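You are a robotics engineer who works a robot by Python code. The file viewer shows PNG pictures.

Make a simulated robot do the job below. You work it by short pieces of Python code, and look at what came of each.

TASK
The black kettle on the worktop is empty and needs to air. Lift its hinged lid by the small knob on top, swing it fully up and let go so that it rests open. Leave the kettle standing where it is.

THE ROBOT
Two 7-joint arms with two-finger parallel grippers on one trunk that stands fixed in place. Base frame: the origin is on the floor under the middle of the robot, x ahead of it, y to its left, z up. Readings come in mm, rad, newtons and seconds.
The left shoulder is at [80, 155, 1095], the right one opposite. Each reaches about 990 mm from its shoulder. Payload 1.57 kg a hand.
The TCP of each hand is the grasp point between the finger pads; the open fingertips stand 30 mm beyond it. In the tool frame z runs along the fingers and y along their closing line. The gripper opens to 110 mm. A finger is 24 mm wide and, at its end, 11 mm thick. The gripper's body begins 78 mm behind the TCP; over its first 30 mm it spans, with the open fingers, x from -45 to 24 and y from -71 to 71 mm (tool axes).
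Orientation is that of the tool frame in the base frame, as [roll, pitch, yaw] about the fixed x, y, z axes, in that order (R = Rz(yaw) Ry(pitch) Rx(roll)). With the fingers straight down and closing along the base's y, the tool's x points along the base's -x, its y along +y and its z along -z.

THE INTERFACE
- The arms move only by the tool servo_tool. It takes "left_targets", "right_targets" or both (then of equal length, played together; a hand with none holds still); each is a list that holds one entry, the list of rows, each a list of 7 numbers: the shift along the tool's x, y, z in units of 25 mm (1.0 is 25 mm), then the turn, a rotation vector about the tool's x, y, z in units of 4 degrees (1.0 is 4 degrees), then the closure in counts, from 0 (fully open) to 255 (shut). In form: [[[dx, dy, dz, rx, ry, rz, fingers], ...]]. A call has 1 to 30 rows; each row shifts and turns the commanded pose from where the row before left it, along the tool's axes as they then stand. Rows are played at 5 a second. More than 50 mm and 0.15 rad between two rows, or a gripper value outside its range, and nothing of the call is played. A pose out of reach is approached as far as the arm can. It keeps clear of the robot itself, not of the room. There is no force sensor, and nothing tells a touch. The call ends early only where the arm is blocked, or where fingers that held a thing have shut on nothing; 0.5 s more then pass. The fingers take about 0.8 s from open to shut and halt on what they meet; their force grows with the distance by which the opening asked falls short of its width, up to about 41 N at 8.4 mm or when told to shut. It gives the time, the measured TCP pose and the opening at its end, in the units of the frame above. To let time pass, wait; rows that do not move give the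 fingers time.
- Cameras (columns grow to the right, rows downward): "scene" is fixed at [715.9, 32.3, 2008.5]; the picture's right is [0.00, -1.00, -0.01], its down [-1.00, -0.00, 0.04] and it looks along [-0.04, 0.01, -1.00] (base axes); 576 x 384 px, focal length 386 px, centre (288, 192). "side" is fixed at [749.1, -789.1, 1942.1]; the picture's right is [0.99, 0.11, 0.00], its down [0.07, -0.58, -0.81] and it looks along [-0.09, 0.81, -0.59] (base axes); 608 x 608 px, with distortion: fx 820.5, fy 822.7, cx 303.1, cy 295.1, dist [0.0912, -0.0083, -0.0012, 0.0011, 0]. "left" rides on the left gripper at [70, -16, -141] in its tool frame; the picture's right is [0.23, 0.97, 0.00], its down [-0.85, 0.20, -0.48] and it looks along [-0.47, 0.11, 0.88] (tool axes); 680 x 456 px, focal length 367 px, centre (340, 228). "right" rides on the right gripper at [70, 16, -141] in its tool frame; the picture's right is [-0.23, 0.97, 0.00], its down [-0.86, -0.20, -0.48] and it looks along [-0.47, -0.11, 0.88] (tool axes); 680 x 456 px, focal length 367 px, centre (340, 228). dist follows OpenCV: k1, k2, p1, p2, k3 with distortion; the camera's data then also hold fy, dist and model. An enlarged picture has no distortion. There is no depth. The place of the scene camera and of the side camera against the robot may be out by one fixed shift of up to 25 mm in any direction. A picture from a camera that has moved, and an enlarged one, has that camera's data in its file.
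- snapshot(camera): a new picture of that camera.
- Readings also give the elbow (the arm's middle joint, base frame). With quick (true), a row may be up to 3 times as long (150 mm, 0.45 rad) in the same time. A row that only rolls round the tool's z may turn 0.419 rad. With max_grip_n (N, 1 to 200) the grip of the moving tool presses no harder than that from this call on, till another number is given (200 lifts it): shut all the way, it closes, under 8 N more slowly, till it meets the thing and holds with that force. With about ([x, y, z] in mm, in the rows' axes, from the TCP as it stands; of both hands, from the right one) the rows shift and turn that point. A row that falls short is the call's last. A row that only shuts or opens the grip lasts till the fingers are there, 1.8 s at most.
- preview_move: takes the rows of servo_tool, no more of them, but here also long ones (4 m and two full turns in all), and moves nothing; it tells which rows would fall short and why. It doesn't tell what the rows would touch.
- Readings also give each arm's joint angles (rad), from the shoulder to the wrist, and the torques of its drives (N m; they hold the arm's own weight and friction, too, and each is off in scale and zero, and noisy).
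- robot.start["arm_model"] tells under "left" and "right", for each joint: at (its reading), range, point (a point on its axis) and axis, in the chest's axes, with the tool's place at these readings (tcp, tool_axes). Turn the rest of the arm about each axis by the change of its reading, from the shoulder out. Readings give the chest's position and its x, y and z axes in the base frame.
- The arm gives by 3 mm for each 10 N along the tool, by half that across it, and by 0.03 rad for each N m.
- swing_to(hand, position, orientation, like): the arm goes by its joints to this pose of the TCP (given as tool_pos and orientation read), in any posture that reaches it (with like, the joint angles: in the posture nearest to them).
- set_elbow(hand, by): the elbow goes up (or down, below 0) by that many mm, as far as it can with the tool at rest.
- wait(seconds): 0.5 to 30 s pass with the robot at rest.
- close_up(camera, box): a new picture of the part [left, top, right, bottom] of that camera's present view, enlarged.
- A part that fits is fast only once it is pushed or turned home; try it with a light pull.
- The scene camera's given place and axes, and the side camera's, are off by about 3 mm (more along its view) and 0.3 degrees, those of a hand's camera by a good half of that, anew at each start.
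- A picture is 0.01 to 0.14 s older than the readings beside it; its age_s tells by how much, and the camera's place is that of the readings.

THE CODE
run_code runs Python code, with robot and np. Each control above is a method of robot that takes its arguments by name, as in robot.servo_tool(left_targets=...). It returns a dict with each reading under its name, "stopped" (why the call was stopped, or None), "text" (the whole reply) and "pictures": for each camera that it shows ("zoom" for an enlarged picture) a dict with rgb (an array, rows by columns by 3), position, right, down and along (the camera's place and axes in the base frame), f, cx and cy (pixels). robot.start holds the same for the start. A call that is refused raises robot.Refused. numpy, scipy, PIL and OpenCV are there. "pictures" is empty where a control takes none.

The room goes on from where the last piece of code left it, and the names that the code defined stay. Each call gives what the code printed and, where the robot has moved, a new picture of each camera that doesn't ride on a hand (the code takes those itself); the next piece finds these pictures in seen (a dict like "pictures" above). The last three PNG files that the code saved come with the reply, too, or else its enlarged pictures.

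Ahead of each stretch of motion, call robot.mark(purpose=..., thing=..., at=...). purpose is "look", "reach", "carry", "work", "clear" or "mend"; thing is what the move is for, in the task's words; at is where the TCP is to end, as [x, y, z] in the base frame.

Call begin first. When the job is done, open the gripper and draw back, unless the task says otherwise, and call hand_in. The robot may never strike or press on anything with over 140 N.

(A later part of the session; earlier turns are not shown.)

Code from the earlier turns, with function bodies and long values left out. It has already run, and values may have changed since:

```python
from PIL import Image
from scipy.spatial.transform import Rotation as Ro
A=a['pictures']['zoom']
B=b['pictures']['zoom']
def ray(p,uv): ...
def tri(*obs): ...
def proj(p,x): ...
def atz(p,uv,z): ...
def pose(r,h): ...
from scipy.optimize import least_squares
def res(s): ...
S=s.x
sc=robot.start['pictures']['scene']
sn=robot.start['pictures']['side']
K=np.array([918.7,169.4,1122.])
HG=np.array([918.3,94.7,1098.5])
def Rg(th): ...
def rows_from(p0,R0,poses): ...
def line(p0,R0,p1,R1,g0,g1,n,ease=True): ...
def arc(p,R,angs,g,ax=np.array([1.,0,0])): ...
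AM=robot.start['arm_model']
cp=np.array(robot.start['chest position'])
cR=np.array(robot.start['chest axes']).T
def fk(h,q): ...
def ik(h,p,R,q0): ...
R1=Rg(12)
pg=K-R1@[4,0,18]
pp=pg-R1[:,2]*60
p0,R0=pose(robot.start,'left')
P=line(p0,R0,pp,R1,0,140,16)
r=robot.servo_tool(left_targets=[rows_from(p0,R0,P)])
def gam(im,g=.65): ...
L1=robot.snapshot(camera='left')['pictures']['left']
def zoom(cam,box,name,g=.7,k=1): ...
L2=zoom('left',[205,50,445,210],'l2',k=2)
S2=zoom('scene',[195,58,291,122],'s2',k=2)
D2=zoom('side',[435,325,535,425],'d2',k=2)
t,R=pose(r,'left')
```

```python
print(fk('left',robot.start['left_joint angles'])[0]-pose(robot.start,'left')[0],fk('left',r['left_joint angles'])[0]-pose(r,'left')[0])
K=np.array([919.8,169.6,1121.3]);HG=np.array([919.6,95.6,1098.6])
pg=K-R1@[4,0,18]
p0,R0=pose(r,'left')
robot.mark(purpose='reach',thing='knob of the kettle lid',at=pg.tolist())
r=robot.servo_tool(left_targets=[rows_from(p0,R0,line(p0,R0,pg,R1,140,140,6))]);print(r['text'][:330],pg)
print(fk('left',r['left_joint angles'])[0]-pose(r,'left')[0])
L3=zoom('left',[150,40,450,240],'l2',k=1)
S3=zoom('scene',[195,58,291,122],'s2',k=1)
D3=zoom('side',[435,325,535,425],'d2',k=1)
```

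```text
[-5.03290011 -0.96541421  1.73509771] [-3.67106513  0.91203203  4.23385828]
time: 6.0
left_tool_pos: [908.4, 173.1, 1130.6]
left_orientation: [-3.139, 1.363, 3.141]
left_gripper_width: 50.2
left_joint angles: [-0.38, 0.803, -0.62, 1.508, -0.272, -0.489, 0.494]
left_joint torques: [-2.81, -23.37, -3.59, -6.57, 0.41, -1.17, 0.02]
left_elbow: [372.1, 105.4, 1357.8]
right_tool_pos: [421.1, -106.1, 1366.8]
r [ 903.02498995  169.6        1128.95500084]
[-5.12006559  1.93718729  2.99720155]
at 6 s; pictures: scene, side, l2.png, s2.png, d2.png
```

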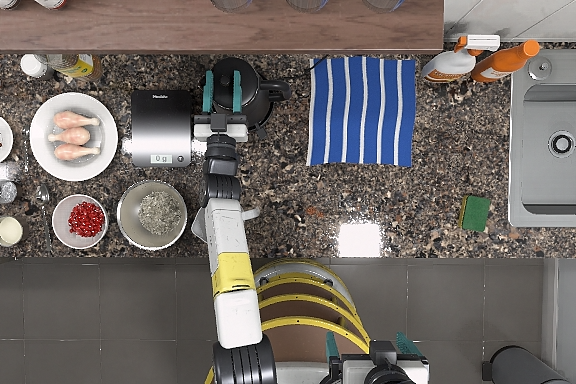

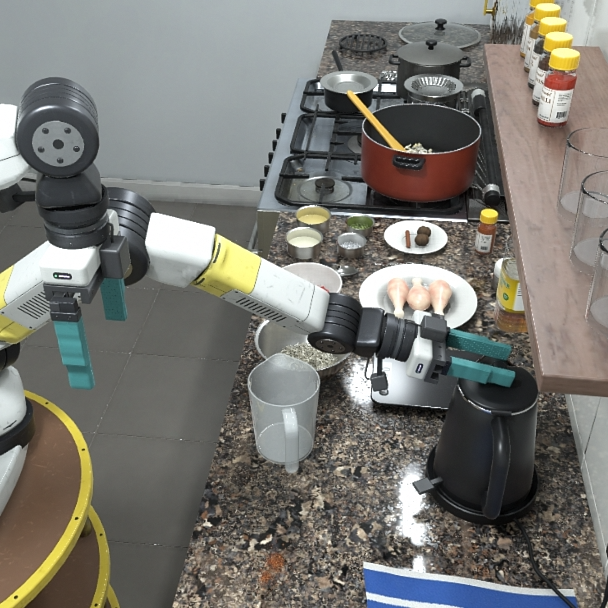

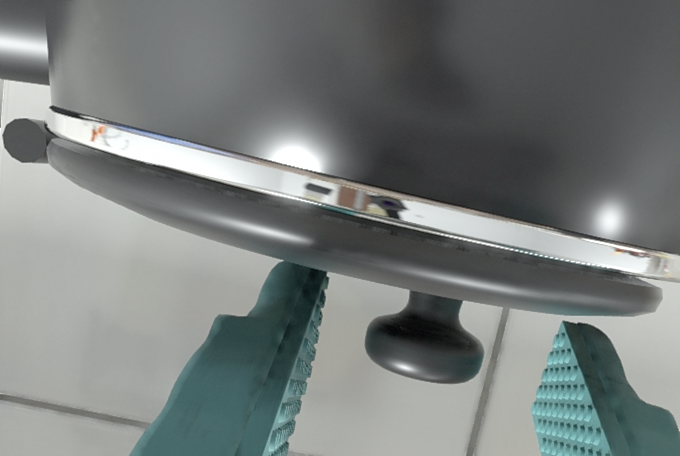

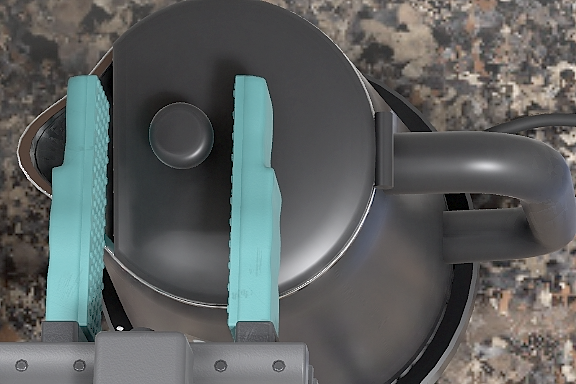

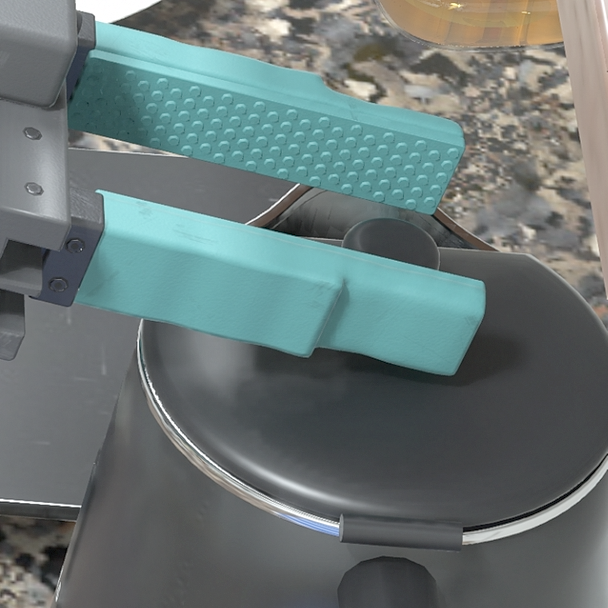

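```python
p0,R0=pose(r,'left')
pg=np.array([p0[0],169.5,1129.2])
robot.mark(purpose='reach',thing='knob of the kettle lid',at=pg.tolist())
r=robot.servo_tool(left_targets=[rows_from(p0,R0,[(pg,R0,160),(pg,R0,255)])],max_grip_n=12);print(r['text'][:330],pg)
L4=zoom('left',[130,30,460,250],'l2',k=1)
S4=zoom('scene',[195,58,291,122],'s2',k=1)
D4=zoom('side',[435,325,535,425],'d2',k=1)
print(proj(L4,K),proj(L4,HG+[-14.3,0,0]))
```

```text
time: 8.2
left_tool_pos: [908.1, 168.9, 1127.6]
left_orientation: [3.138, 1.36, 3.139]
left_gripper_width: 23.2
left_joint angles: [-0.389, 0.81, -0.625, 1.508, -0.257, -0.487, 0.487]
left_joint torques: [-4.46, -23.13, -2.28, -6.77, 0.21, -1.51, 0.04]
left_elbow: [368.5, 100.0, 1353.8]
right_tool_pos: [421.0, -106.0, 1366.8]
ri [ 908.4  169.5 1129.2]
[430.50233677 340.57862757] [ 71.90363374 154.97167891]
at 8 s; pictures: scene, side, l2.png, s2.png, d2.png
```

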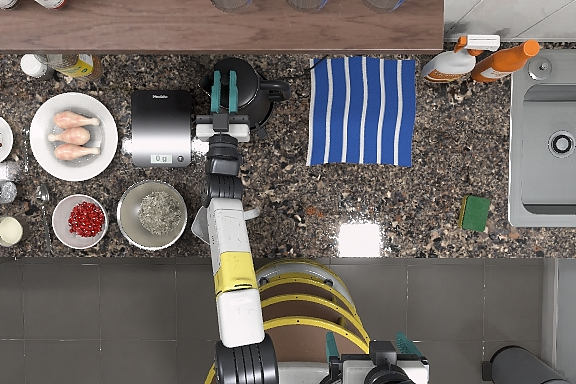

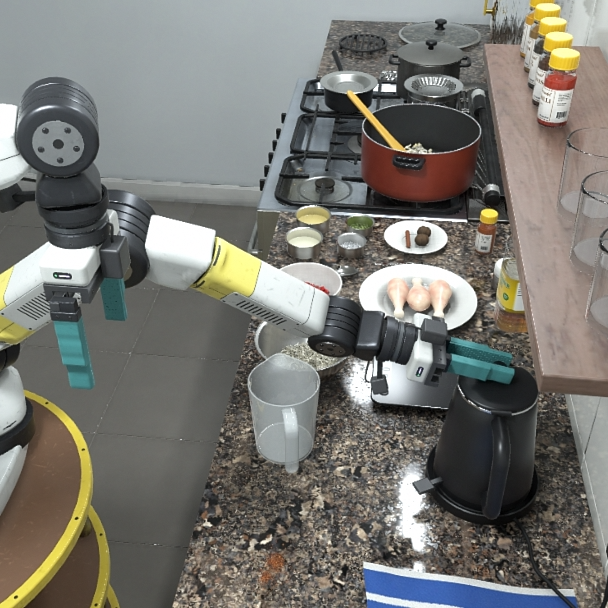

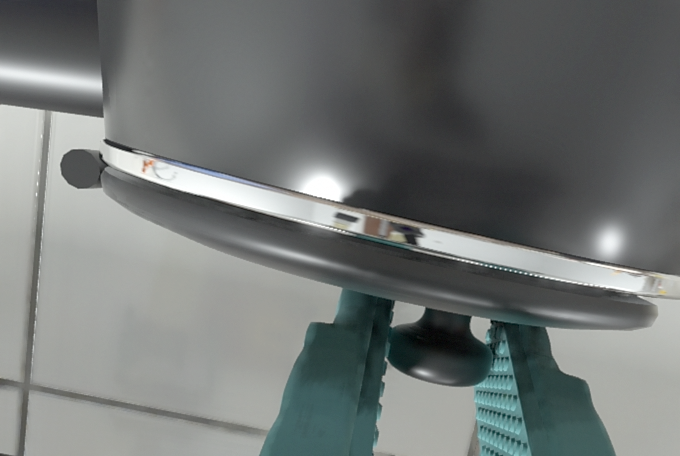

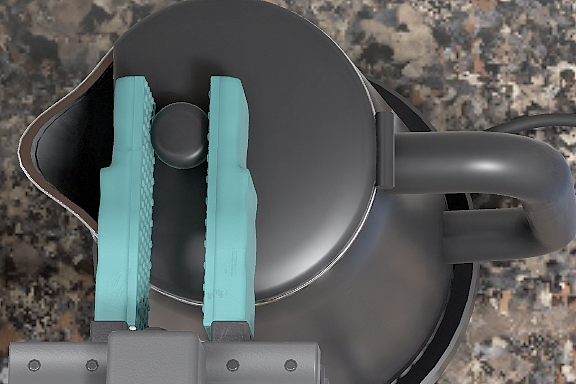

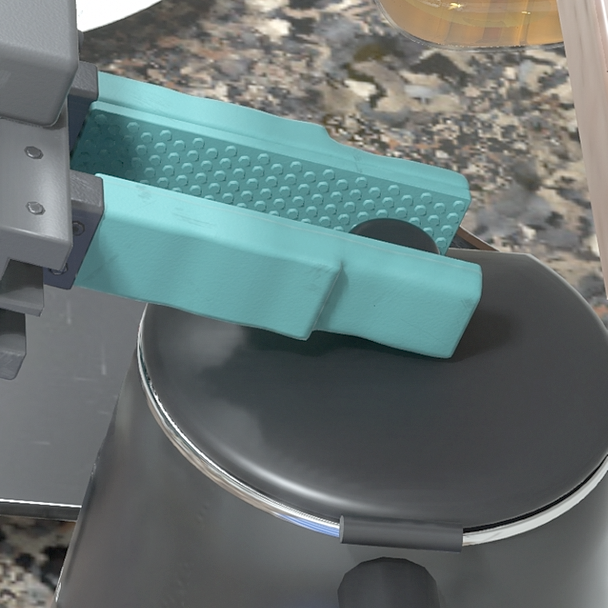

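```python
BOX=[400,330,600,540]
REF=robot.close_up(camera='side',box=BOX)['pictures']['zoom']
pG,RG=pose(r,'left');pG=np.array([908.3,169.4,1127.4])
P=arc(pG,RG,[2,5,9,14,19,24,29,34,39,44,49,54,59,63,66,68],255)
robot.mark(purpose='work',thing='kettle lid',at=arc(pG,RG,[100],255)[0][0].tolist())
r=robot.servo_tool(left_targets=[rows_from(pG,RG,P)]);cur=P[-1];print(r['text'][:300],cur[0])
def check():
    global L5,S5,D5
    t,R=pose(r,'left');print('rot',np.degrees(Ro.from_matrix(R@RG.T).as_rotvec()),'hinge in hand',t+R@RG.T@(HG-pG))
    L5=zoom('left',[130,30,460,250],'l2',k=1)
    S5=zoom('scene',[185,40,305,145],'s2',k=1)
    D5=robot.close_up(camera='side',box=BOX)['pictures']['zoom']
    Image.fromarray(gam(np.hstack([REF['rgb'],D5['rgb']]))).save('d2.png')
check()
```

```text
time: 12.7
left_tool_pos: [907.0, 96.9, 1180.5]
left_orientation: [1.657, 0.371, 1.801]
left_gripper_width: 23.2
left_joint angles: [-0.689, 0.908, -0.827, 1.452, 0.555, -0.435, -1.216]
left_joint torques: [-3.85, -23.8, -4.37, -5.56, 0.01, -1.28, 0.1]
left_elbow: [346.4, 6.3, 1341.5]
right_tool_pos [ 908.3          96.54307158 1177.81483836]
rot [6.81599207e+01 2.55303535e-01 1.91452567e-03] hinge in hand [ 918.02759216   96.2047277  1101.24421909]
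at 13 s; pictures: scene, side, l2.png, s2.png, d2.png
```

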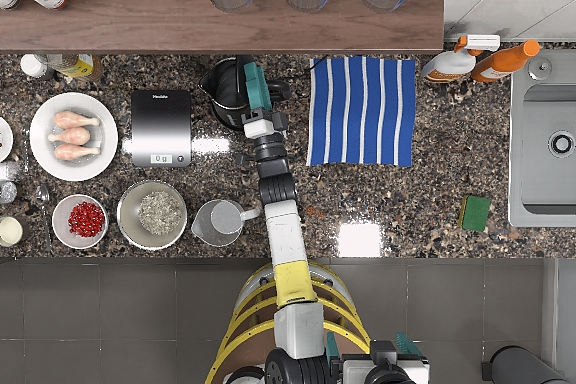

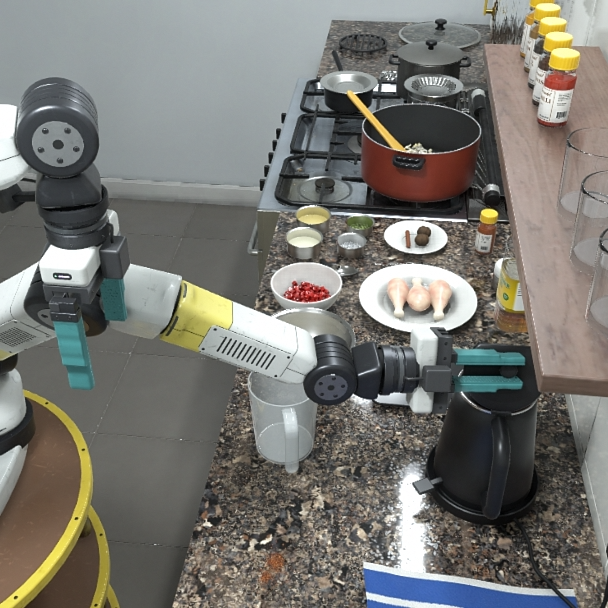

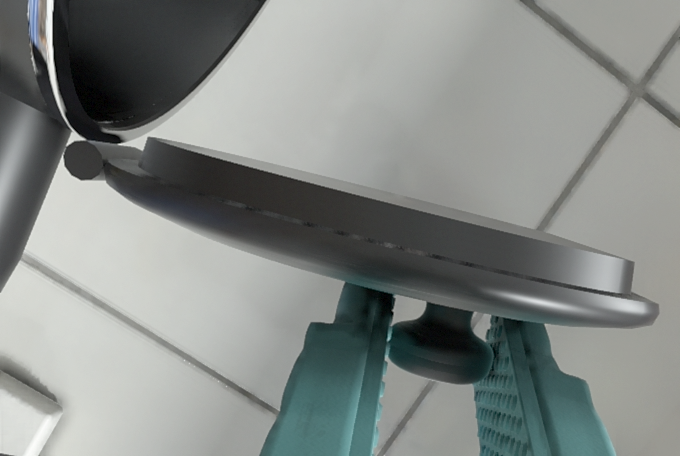

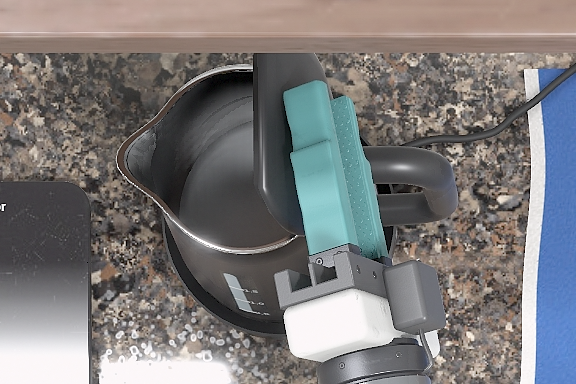

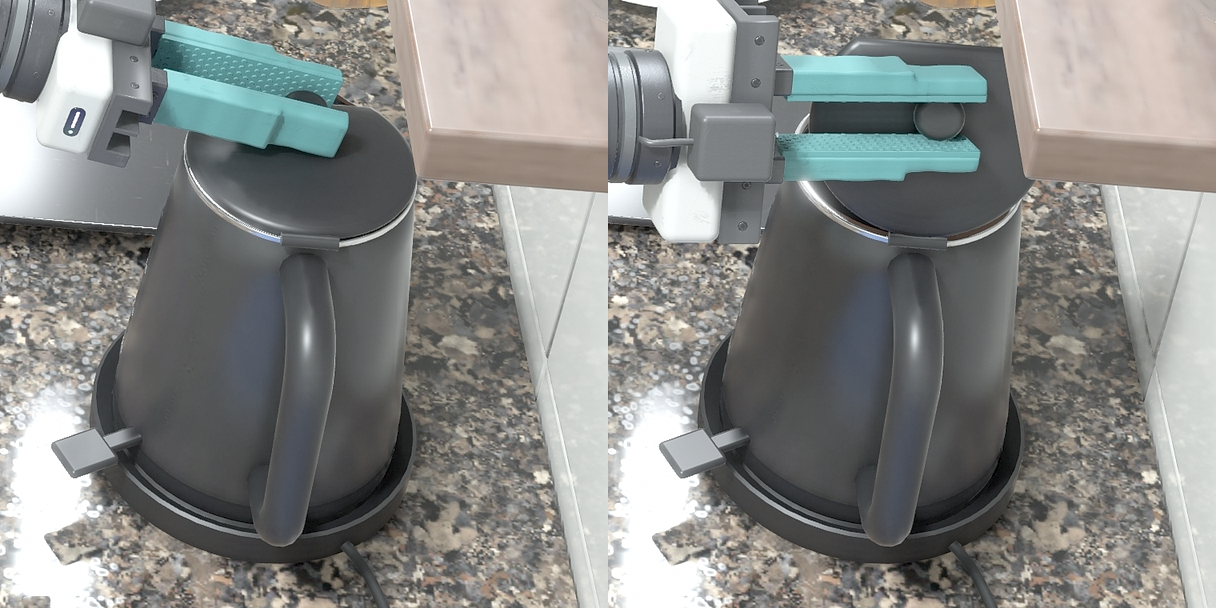

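```python
import cv2
def shift(a_,b_,box):
    l,t,rr,bb=box;ga=cv2.cvtColor(a_['rgb'],cv2.COLOR_RGB2GRAY).astype('float32');gb=cv2.cvtColor(b_['rgb'],cv2.COLOR_RGB2GRAY).astype('float32')
    m=cv2.matchTemplate(gb[t-20:bb+20,l-20:rr+20],ga[t:bb,l:rr],cv2.TM_CCOEFF_NORMED);_,v,_,loc=cv2.minMaxLoc(m);return loc[0]-20,loc[1]-20,round(v,2)
def go(angs):
    global r,cur
    P=arc(pG,RG,angs,255)
    r=robot.servo_tool(left_targets=[rows_from(cur[0],cur[1],P)]);cur=P[-1];print(r['text'][:260],cur[0]);check()
    print('handle shift',shift(REF,D5,[270,250,340,330]),'spout',shift(A,S5,[122,140,160,180]))
go([71,76,81,86,90])
```

```text
time: 14.4
left_tool_pos: [907.4, 67.5, 1175.4]
left_orientation: [1.562, 0.006, 1.788]
left_gripper_width: 23.2
left_joint angles: [-0.663, 0.92, -0.693, 1.436, 0.705, -0.6, -1.775]
left_joint torques: [-2.41, -19.86, -3.33, -4.0, -0.18, -0.08, -0.14]
left_el [ 908.3   66.8 1172.4]
rot [89.72686957 -0.11344918  0.6916921 ] hinge in hand [ 919.17652826   96.02357102 1101.56715312]
handle shift (0, 12, 0.91) spout (12, 1, 0.74)
at 14 s; pictures: scene, side, l2.png, s2.png, d2.png
```

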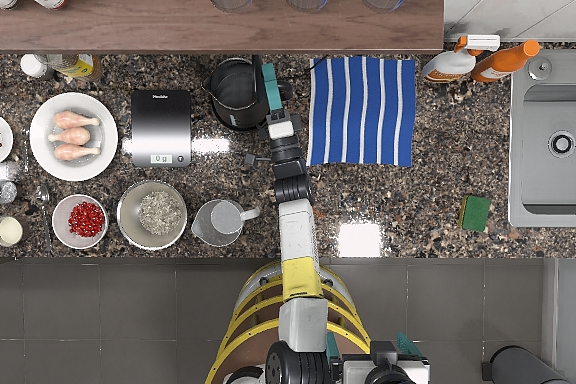

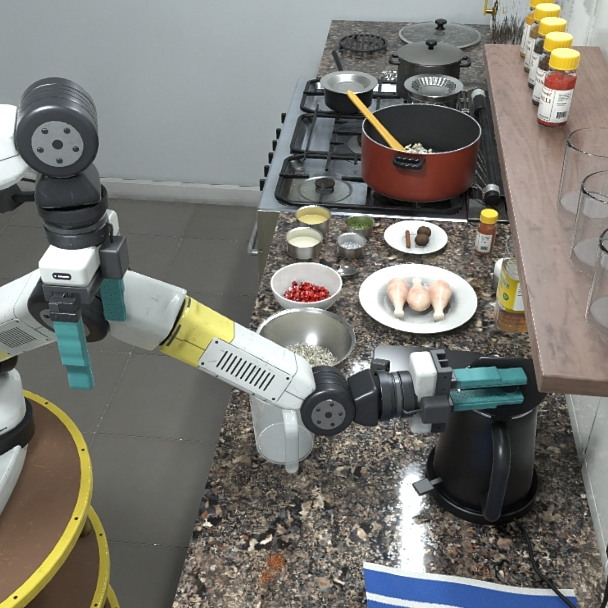

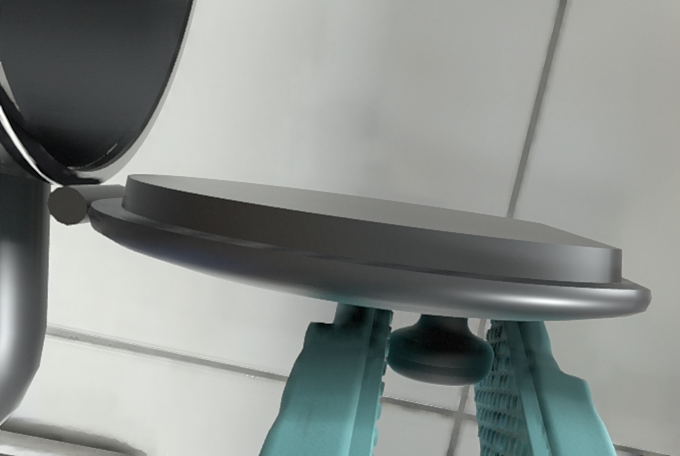

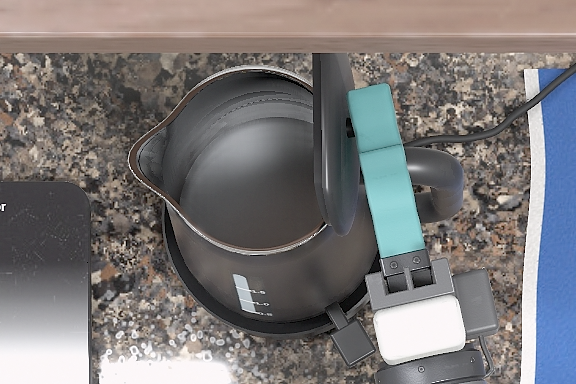

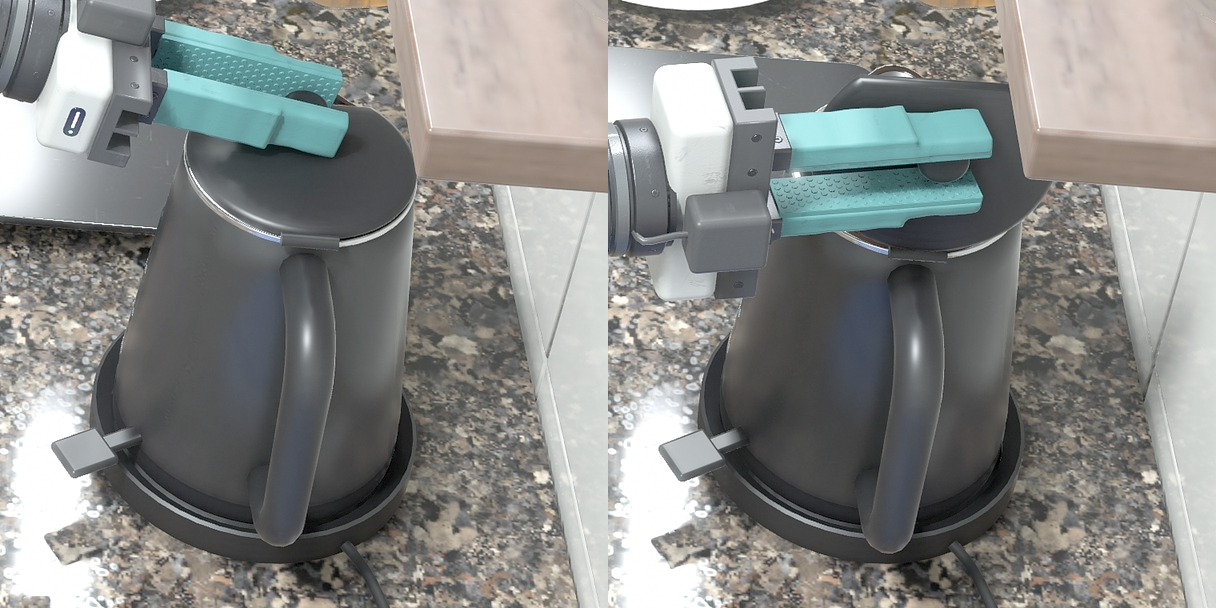

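```python
robot.mark(purpose='mend',thing='kettle lid',at=arc(pG,RG,[82],255)[0][0].tolist())
L90=L5
go([88,85.5,83.5,82])
```

```text
time: 15.7
left_tool_pos: [907.4, 77.2, 1175.9]
left_orientation: [1.593, 0.131, 1.789]
left_gripper_width: 23.2
left_joint angles: [-0.625, 0.883, -0.648, 1.442, 0.691, -0.576, -1.688]
left_joint torques: [-3.8, -22.25, -2.33, -5.09, -0.16, -0.36, 0.13]
left_ [ 908.3          77.35125447 1175.68996878]
rot [8.23524224e+01 2.54996994e-02 4.94161621e-01] hinge in hand [ 918.9600775    95.99423744 1098.97983848]
handle shift (0, 1, 0.91) spout (1, 3, 0.85)
at 16 s; pictures: scene, side, l2.png, s2.png, d2.png
```

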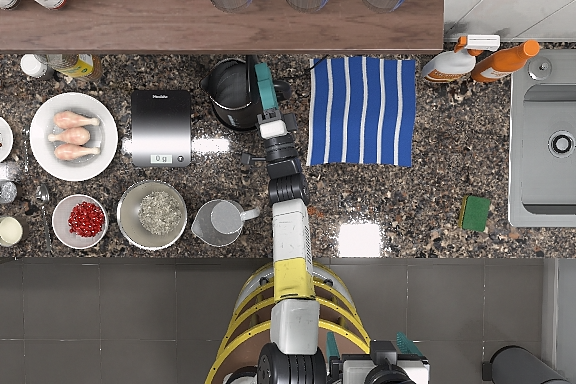

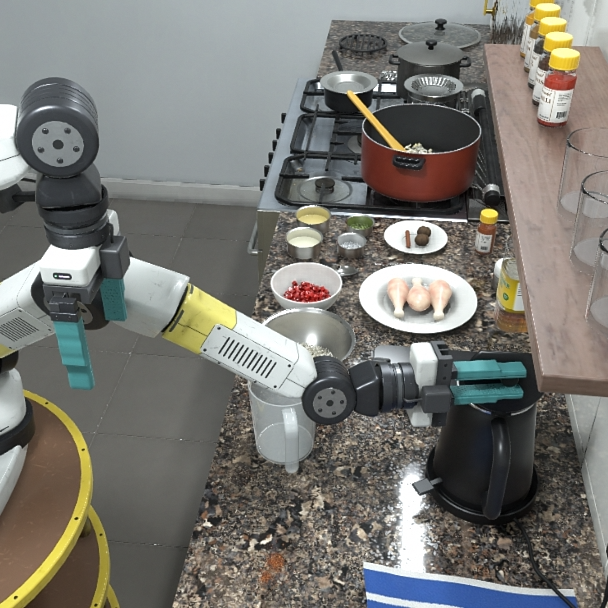

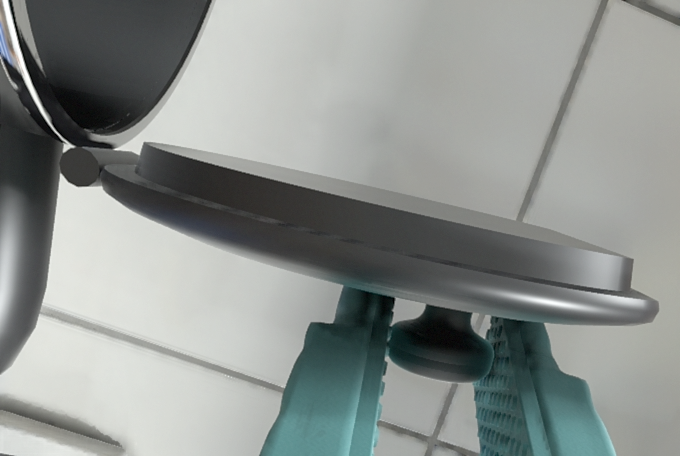

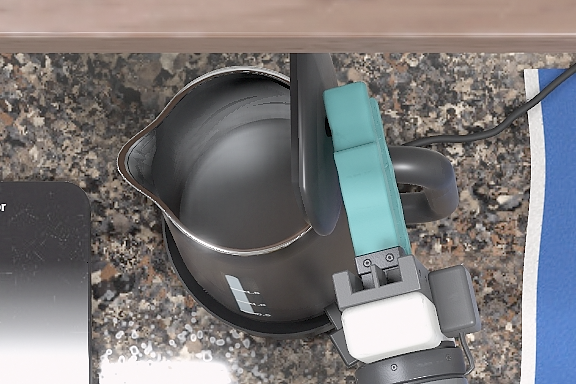

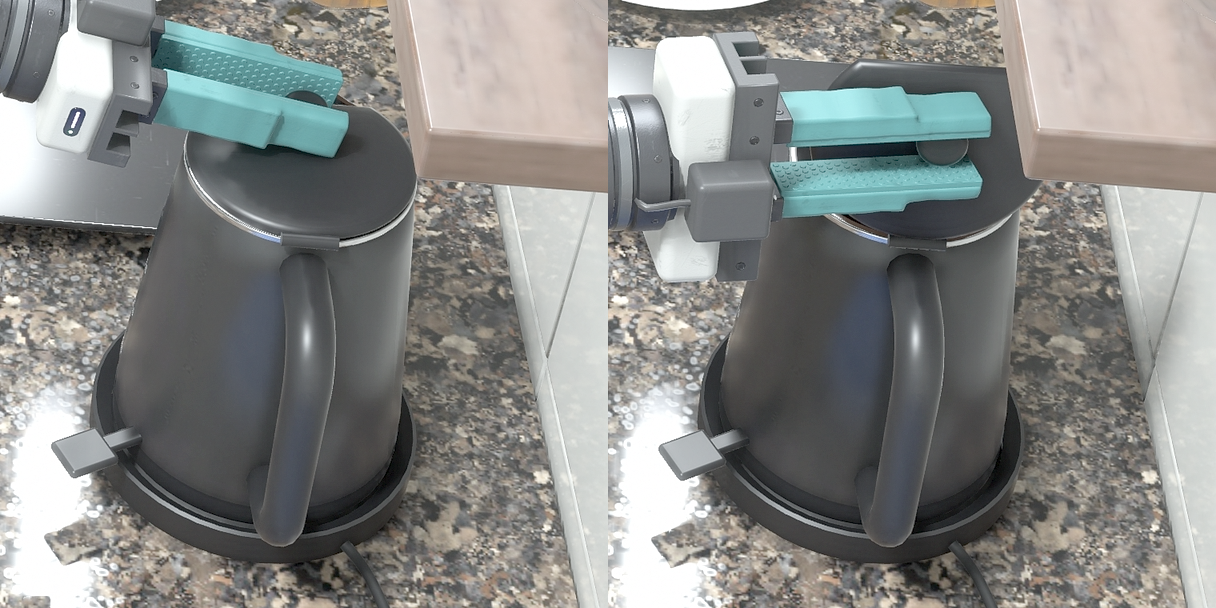

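```python
pc,Rc,_=cur
pe=pc+Rc@np.array([-15,0,-140.])
robot.mark(purpose='clear',thing='knob of the kettle lid',at=pe.tolist())
L82=L5;D82=D5;S82=S5
r=robot.servo_tool(left_targets=[[[0,0,0,0,0,0,140]]]);print(r['text'][:260]);check()
print('handle shift',shift(REF,D5,[270,250,340,330]),'spout',shift(A,S5,[122,140,160,180]))
```

```text
time: 17.1
left_tool_pos: [907.0, 77.3, 1176.1]
left_orientation: [1.595, 0.14, 1.781]
left_gripper_width: 49.0
left_joint angles: [-0.62, 0.876, -0.639, 1.449, 0.668, -0.576, -1.67]
left_joint torques: [-2.83, -23.92, -4.35, -6.07, -0.19, -1.4, 0.02]
left_elb
rot [81.82351631 -0.31130245  0.10365125] hinge in hand [ 918.71038631   95.28835627 1099.01007919]
handle shift (1, 4, 0.9) spout (0, 3, 0.78)
at 17 s; pictures: scene, side, l2.png, s2.png, d2.png
```

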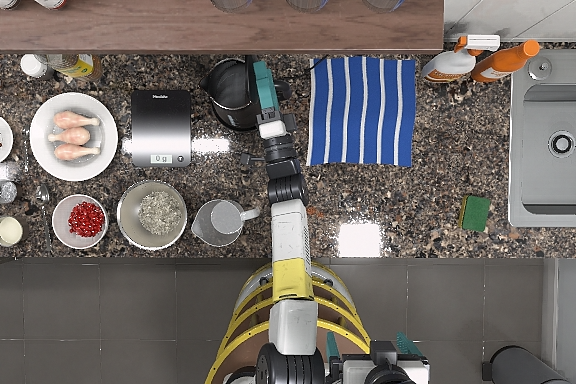

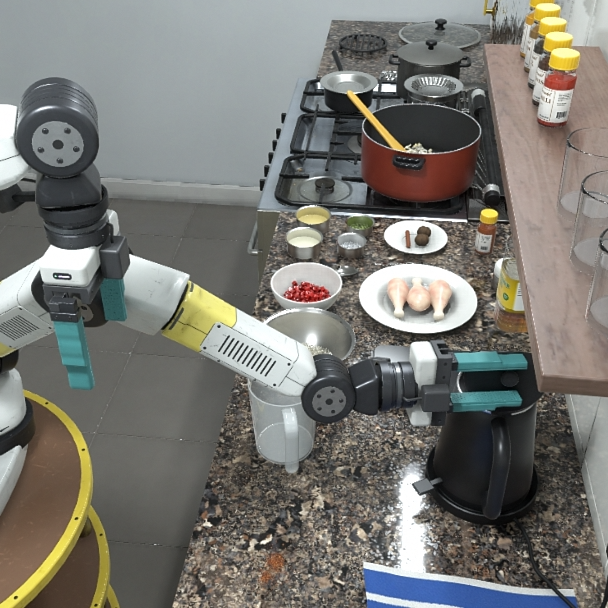

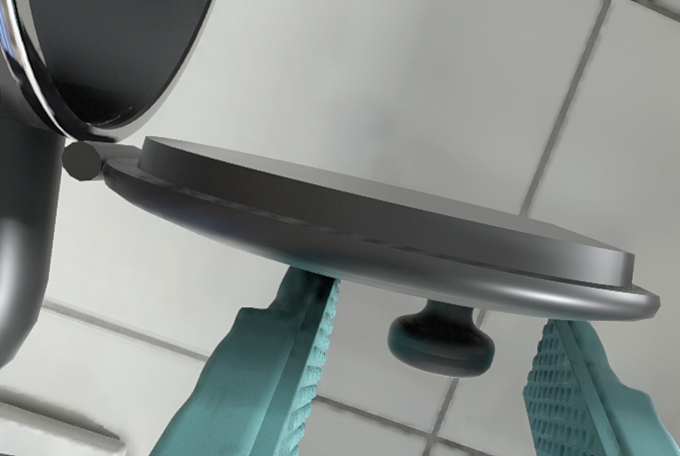

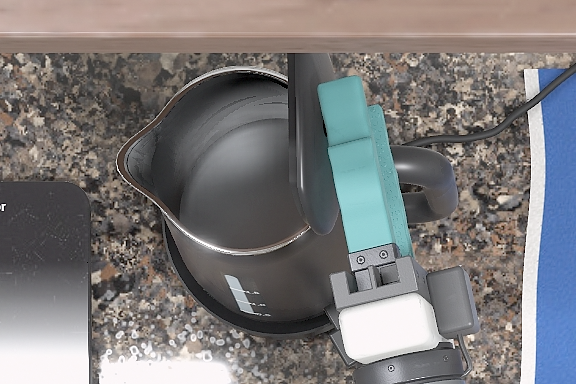

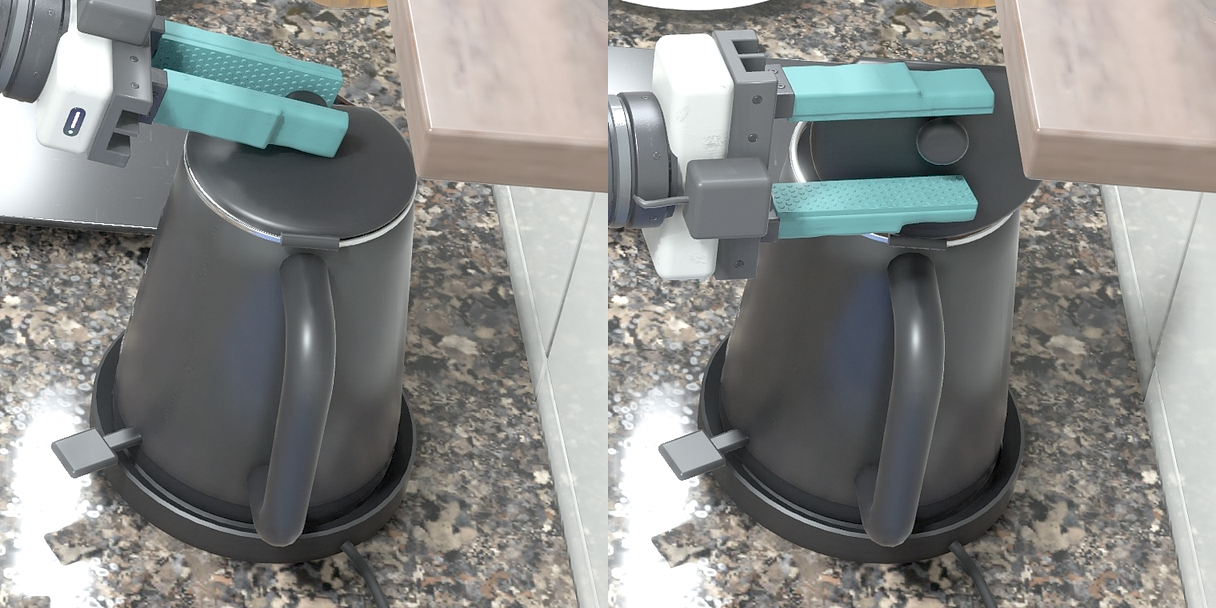

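```python
ctrl=np.array([pc,pc+[-45,-22,0],pc+[-110,-15,3],pc+[-145,45,5]])
def bez(s):return (1-s)**3*ctrl[0]+3*s*(1-s)**2*ctrl[1]+3*s*s*(1-s)*ctrl[2]+s**3*ctrl[3]
ss=[.06,.17,.31,.46,.61,.75,.87,.95,1]
P=[(bez(s_),Rc,g_) for s_,g_ in zip(ss,[140,140,130,105,75,45,15,0,0])]
q=np.array(r['left_joint angles']);print(r['left_elbow'])
for p,R,g in P:
    q=ik('left',p,R,q);pts=fk('left',q)[2]
    seg=np.vstack([np.linspace(pts[3],pts[4],20),np.linspace(pts[4],pts[5],40)])
    fin=np.linspace([421,-40,1337],[421,-35,1480],20)
    print(p.round(),pts[3].round(),np.linalg.norm(seg[:,None]-fin[None],axis=2).min().round())
print(robot.preview_move(left_targets=[rows_from(pc,Rc,P)])['text'])
```

```text
[354.5, 26.1, 1348.6]
[ 900.   74. 1176.] [ 353.   22. 1345.] 58.0
[ 884.   69. 1176.] [ 342.   20. 1356.] 54.0
[ 862.   66. 1176.] [ 328.   20. 1369.] 51.0
[ 838.   68. 1177.] [ 313.   23. 1383.] 53.0
[ 815.   75. 1178.] [ 299.   30. 1397.] 61.0
[ 794.   87. 1179.] [ 287.   40. 1409.] 73.0
[ 778.  102. 1180.] [ 279.   52. 1418.] 87.0
[ 769.  114. 1180.] [ 274.   60. 1424.] 98.0
[ 763.  122. 1181.] [ 271.   66. 1427.] 106.0
every row is in reach
at 17 s; pictures: scene, side
```

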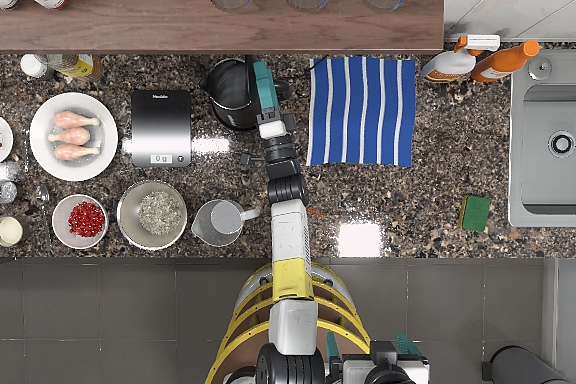

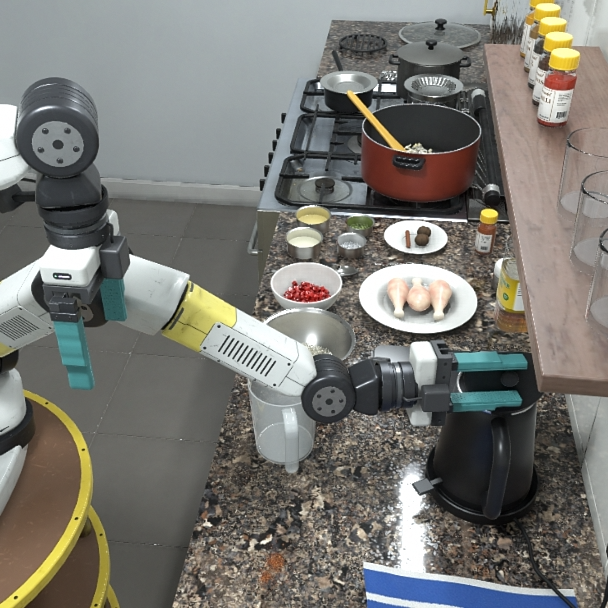

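```python
ctrl=np.array([pc,pc+[-45,-22,0],pc+[-105,-15,3],pc+[-150,15,5]])
P=[(bez(s_),Ro.from_euler('z',-14*min(1,s_*1.7),degrees=True).as_matrix()@Rc,g_) for s_,g_ in zip(ss,[140,140,130,105,75,45,15,0,0])]
q=np.array(r['left_joint angles']);ds=[]
for p,R,g in P:
    q=ik('left',p,R,q);pts=fk('left',q)[2]
    seg=np.vstack([np.linspace(pts[3],pts[4],20),np.linspace(pts[4],pts[5],40)])
    ds.append(np.linalg.norm(seg[:,None]-fin[None],axis=2).min().round())
print(ds);assert min(ds)>=58
robot.mark(purpose='clear',thing='kettle lid',at=P[-1][0].tolist())
Drel=D5;Srel=S5
r=robot.servo_tool(left_targets=[rows_from(pc,Rc,P)]);print(r['text'],r['stopped'])
check();L6=zoom('left',[100,0,520,280],'l2')
print('knob shift',shift(Drel,D5,[312,122,360,166]))
```

```text
[np.float64(64.0), np.float64(73.0), np.float64(86.0), np.float64(102.0), np.float64(119.0), np.float64(126.0), np.float64(134.0), np.float64(140.0), np.float64(144.0)]
time: 19.3
left_tool_pos: [757.3, 92.3, 1182.2]
left_orientation: [1.599, 0.134, 1.542]
left_gripper_width: 109.9
left_joint angles: [-0.59, 0.48, -0.527, 2.073, 0.098, -0.878, -1.421]
left_joint torques: [-1.47, -16.18, -1.29, -5.75, 0.05, -1.33, 0.07]
left_elbow: [264.8, 105.4, 1439.3]
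right_tool_pos: [421.3, -106.8, 1368.0]
right_orientation: [-3.14, -0.002, 3.141]
right_gripper_width: 109.9
right_joint angles: [-0.332, -0.024, 0.037, 1.388, -0.154, 1.833, 0.332]
right_joint torques: [-0.13, -7.91, 1.68, -7.38, -0.13, -0.12, 0.06]
right_elbow: [107.8, -207.4, 1483.8]
left joints allow a turn about the tool's z of: [3.84, -6.283]
chest position: [82.9, -0.3, 1094.7]
chest axes: [[1.0, 0.0, -0.0027], [0.0, 1.0, 0.0002], [0.0027, -0.0002, 1.0]] None
rot [ 81.68505049  -9.9008586  -11.39425236] hinge in hand [ 772.65211873  107.46740783 1105.14266946]
knob shift (-5, -6, 0.34)
at 19 s; pictures: scene, side, s2.png, d2.png, l2.png
```

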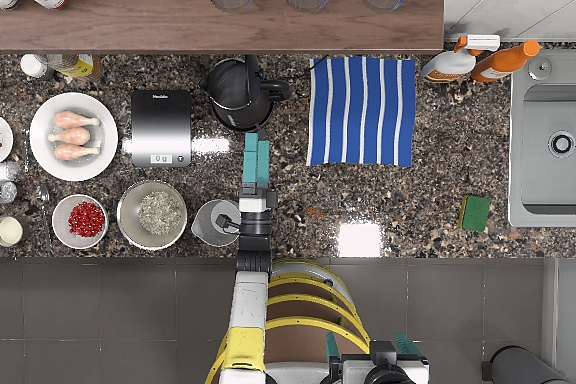

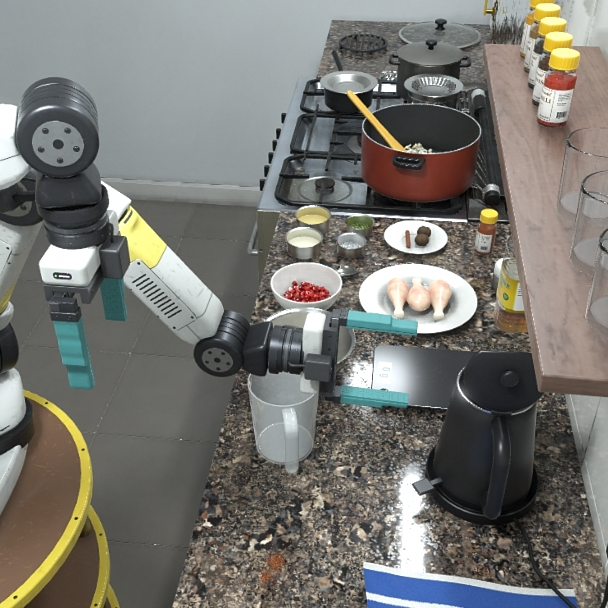

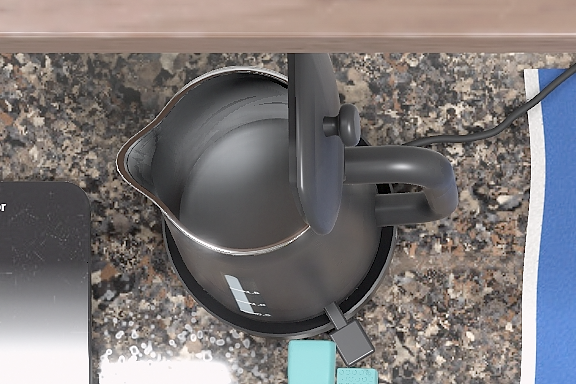

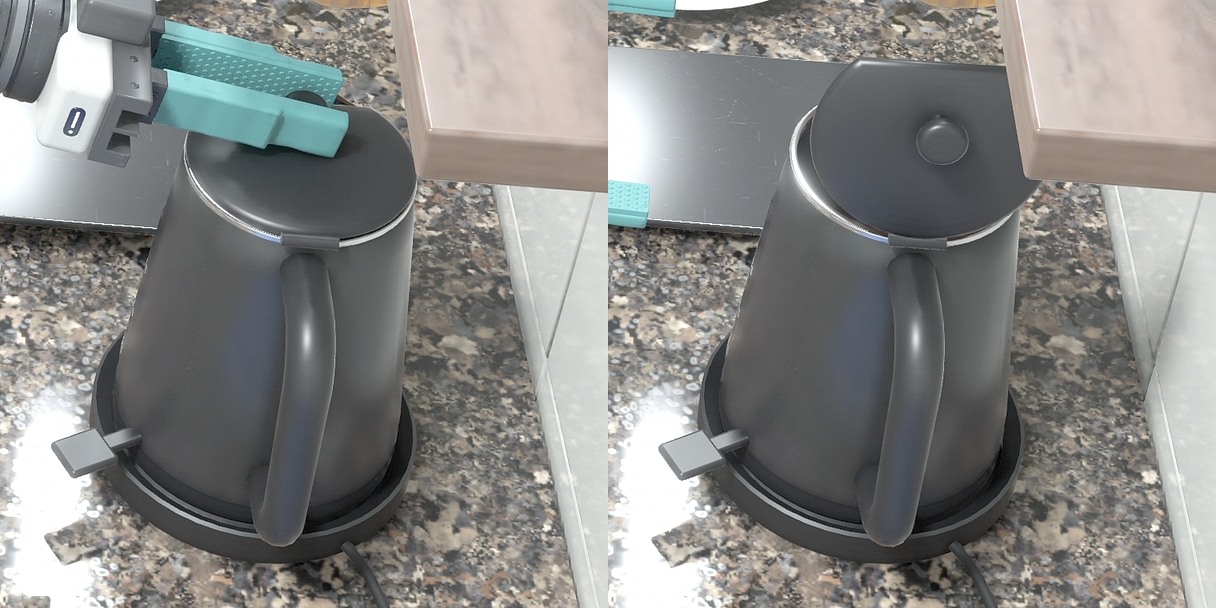

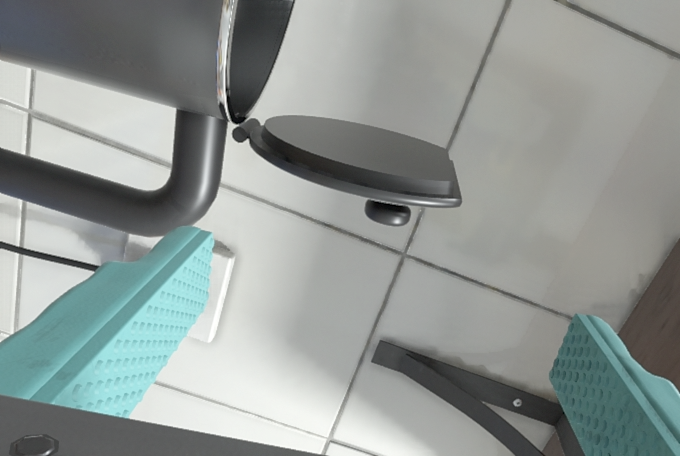

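```python
k0=tri((A,(215.5,148)),(B,(305,110)))[0];h0=tri((A,(340,158)),(B,(310,241.5)))[0]
k1=tri((S5,(349,125)),(D5,(334,140)))[0];h1=tri((S5,(340,159)),(D5,(309.5,242)))[0]
an=lambda v:np.degrees(np.arctan2(v[2],v[1]))
print(k0-h0,k1-h1,'angle',an(k1-h1)-an(k0-h0))
robot.wait(seconds=2)
S6=zoom('scene',[185,40,305,145],'s2');print('lid creep px',shift(S5,S6,[280,60,365,220]))
```

```text
[ 0.7 75.2 21.5] [  0.4 -11.5  77.5] angle 82.48490689145699
lid creep px (0, 0, 1.0)
at 21 s; pictures: scene, side, s2.png
```

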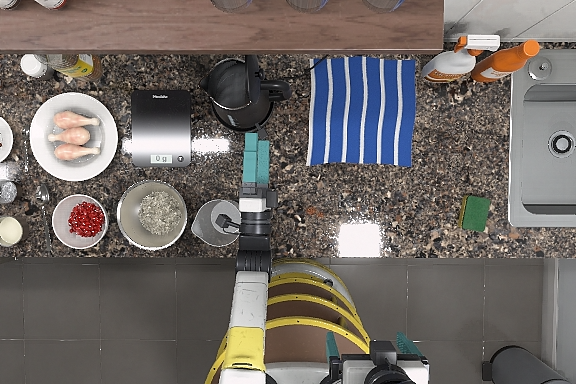

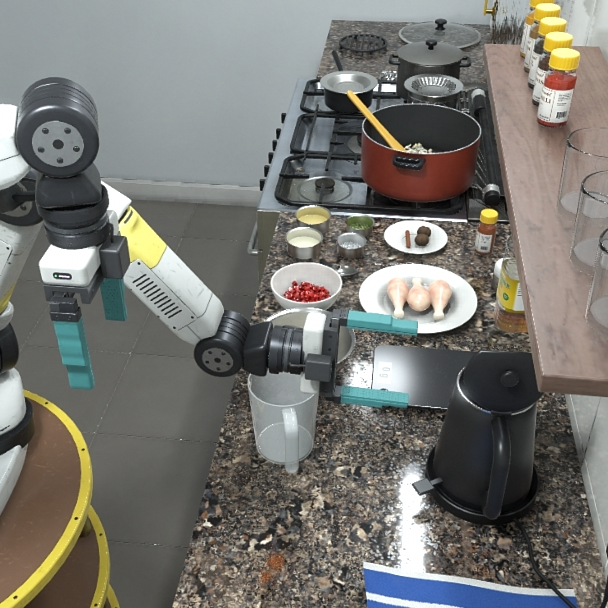

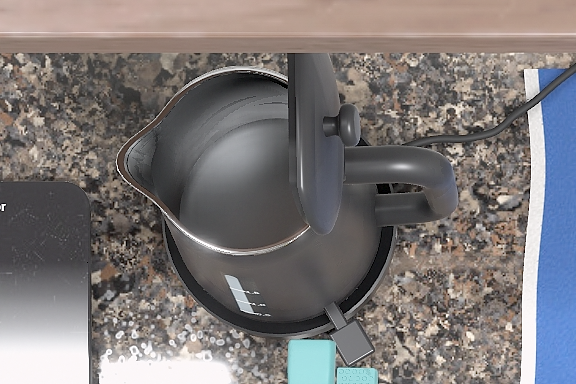

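Request:
hand_in()

```text
Handed in.
```

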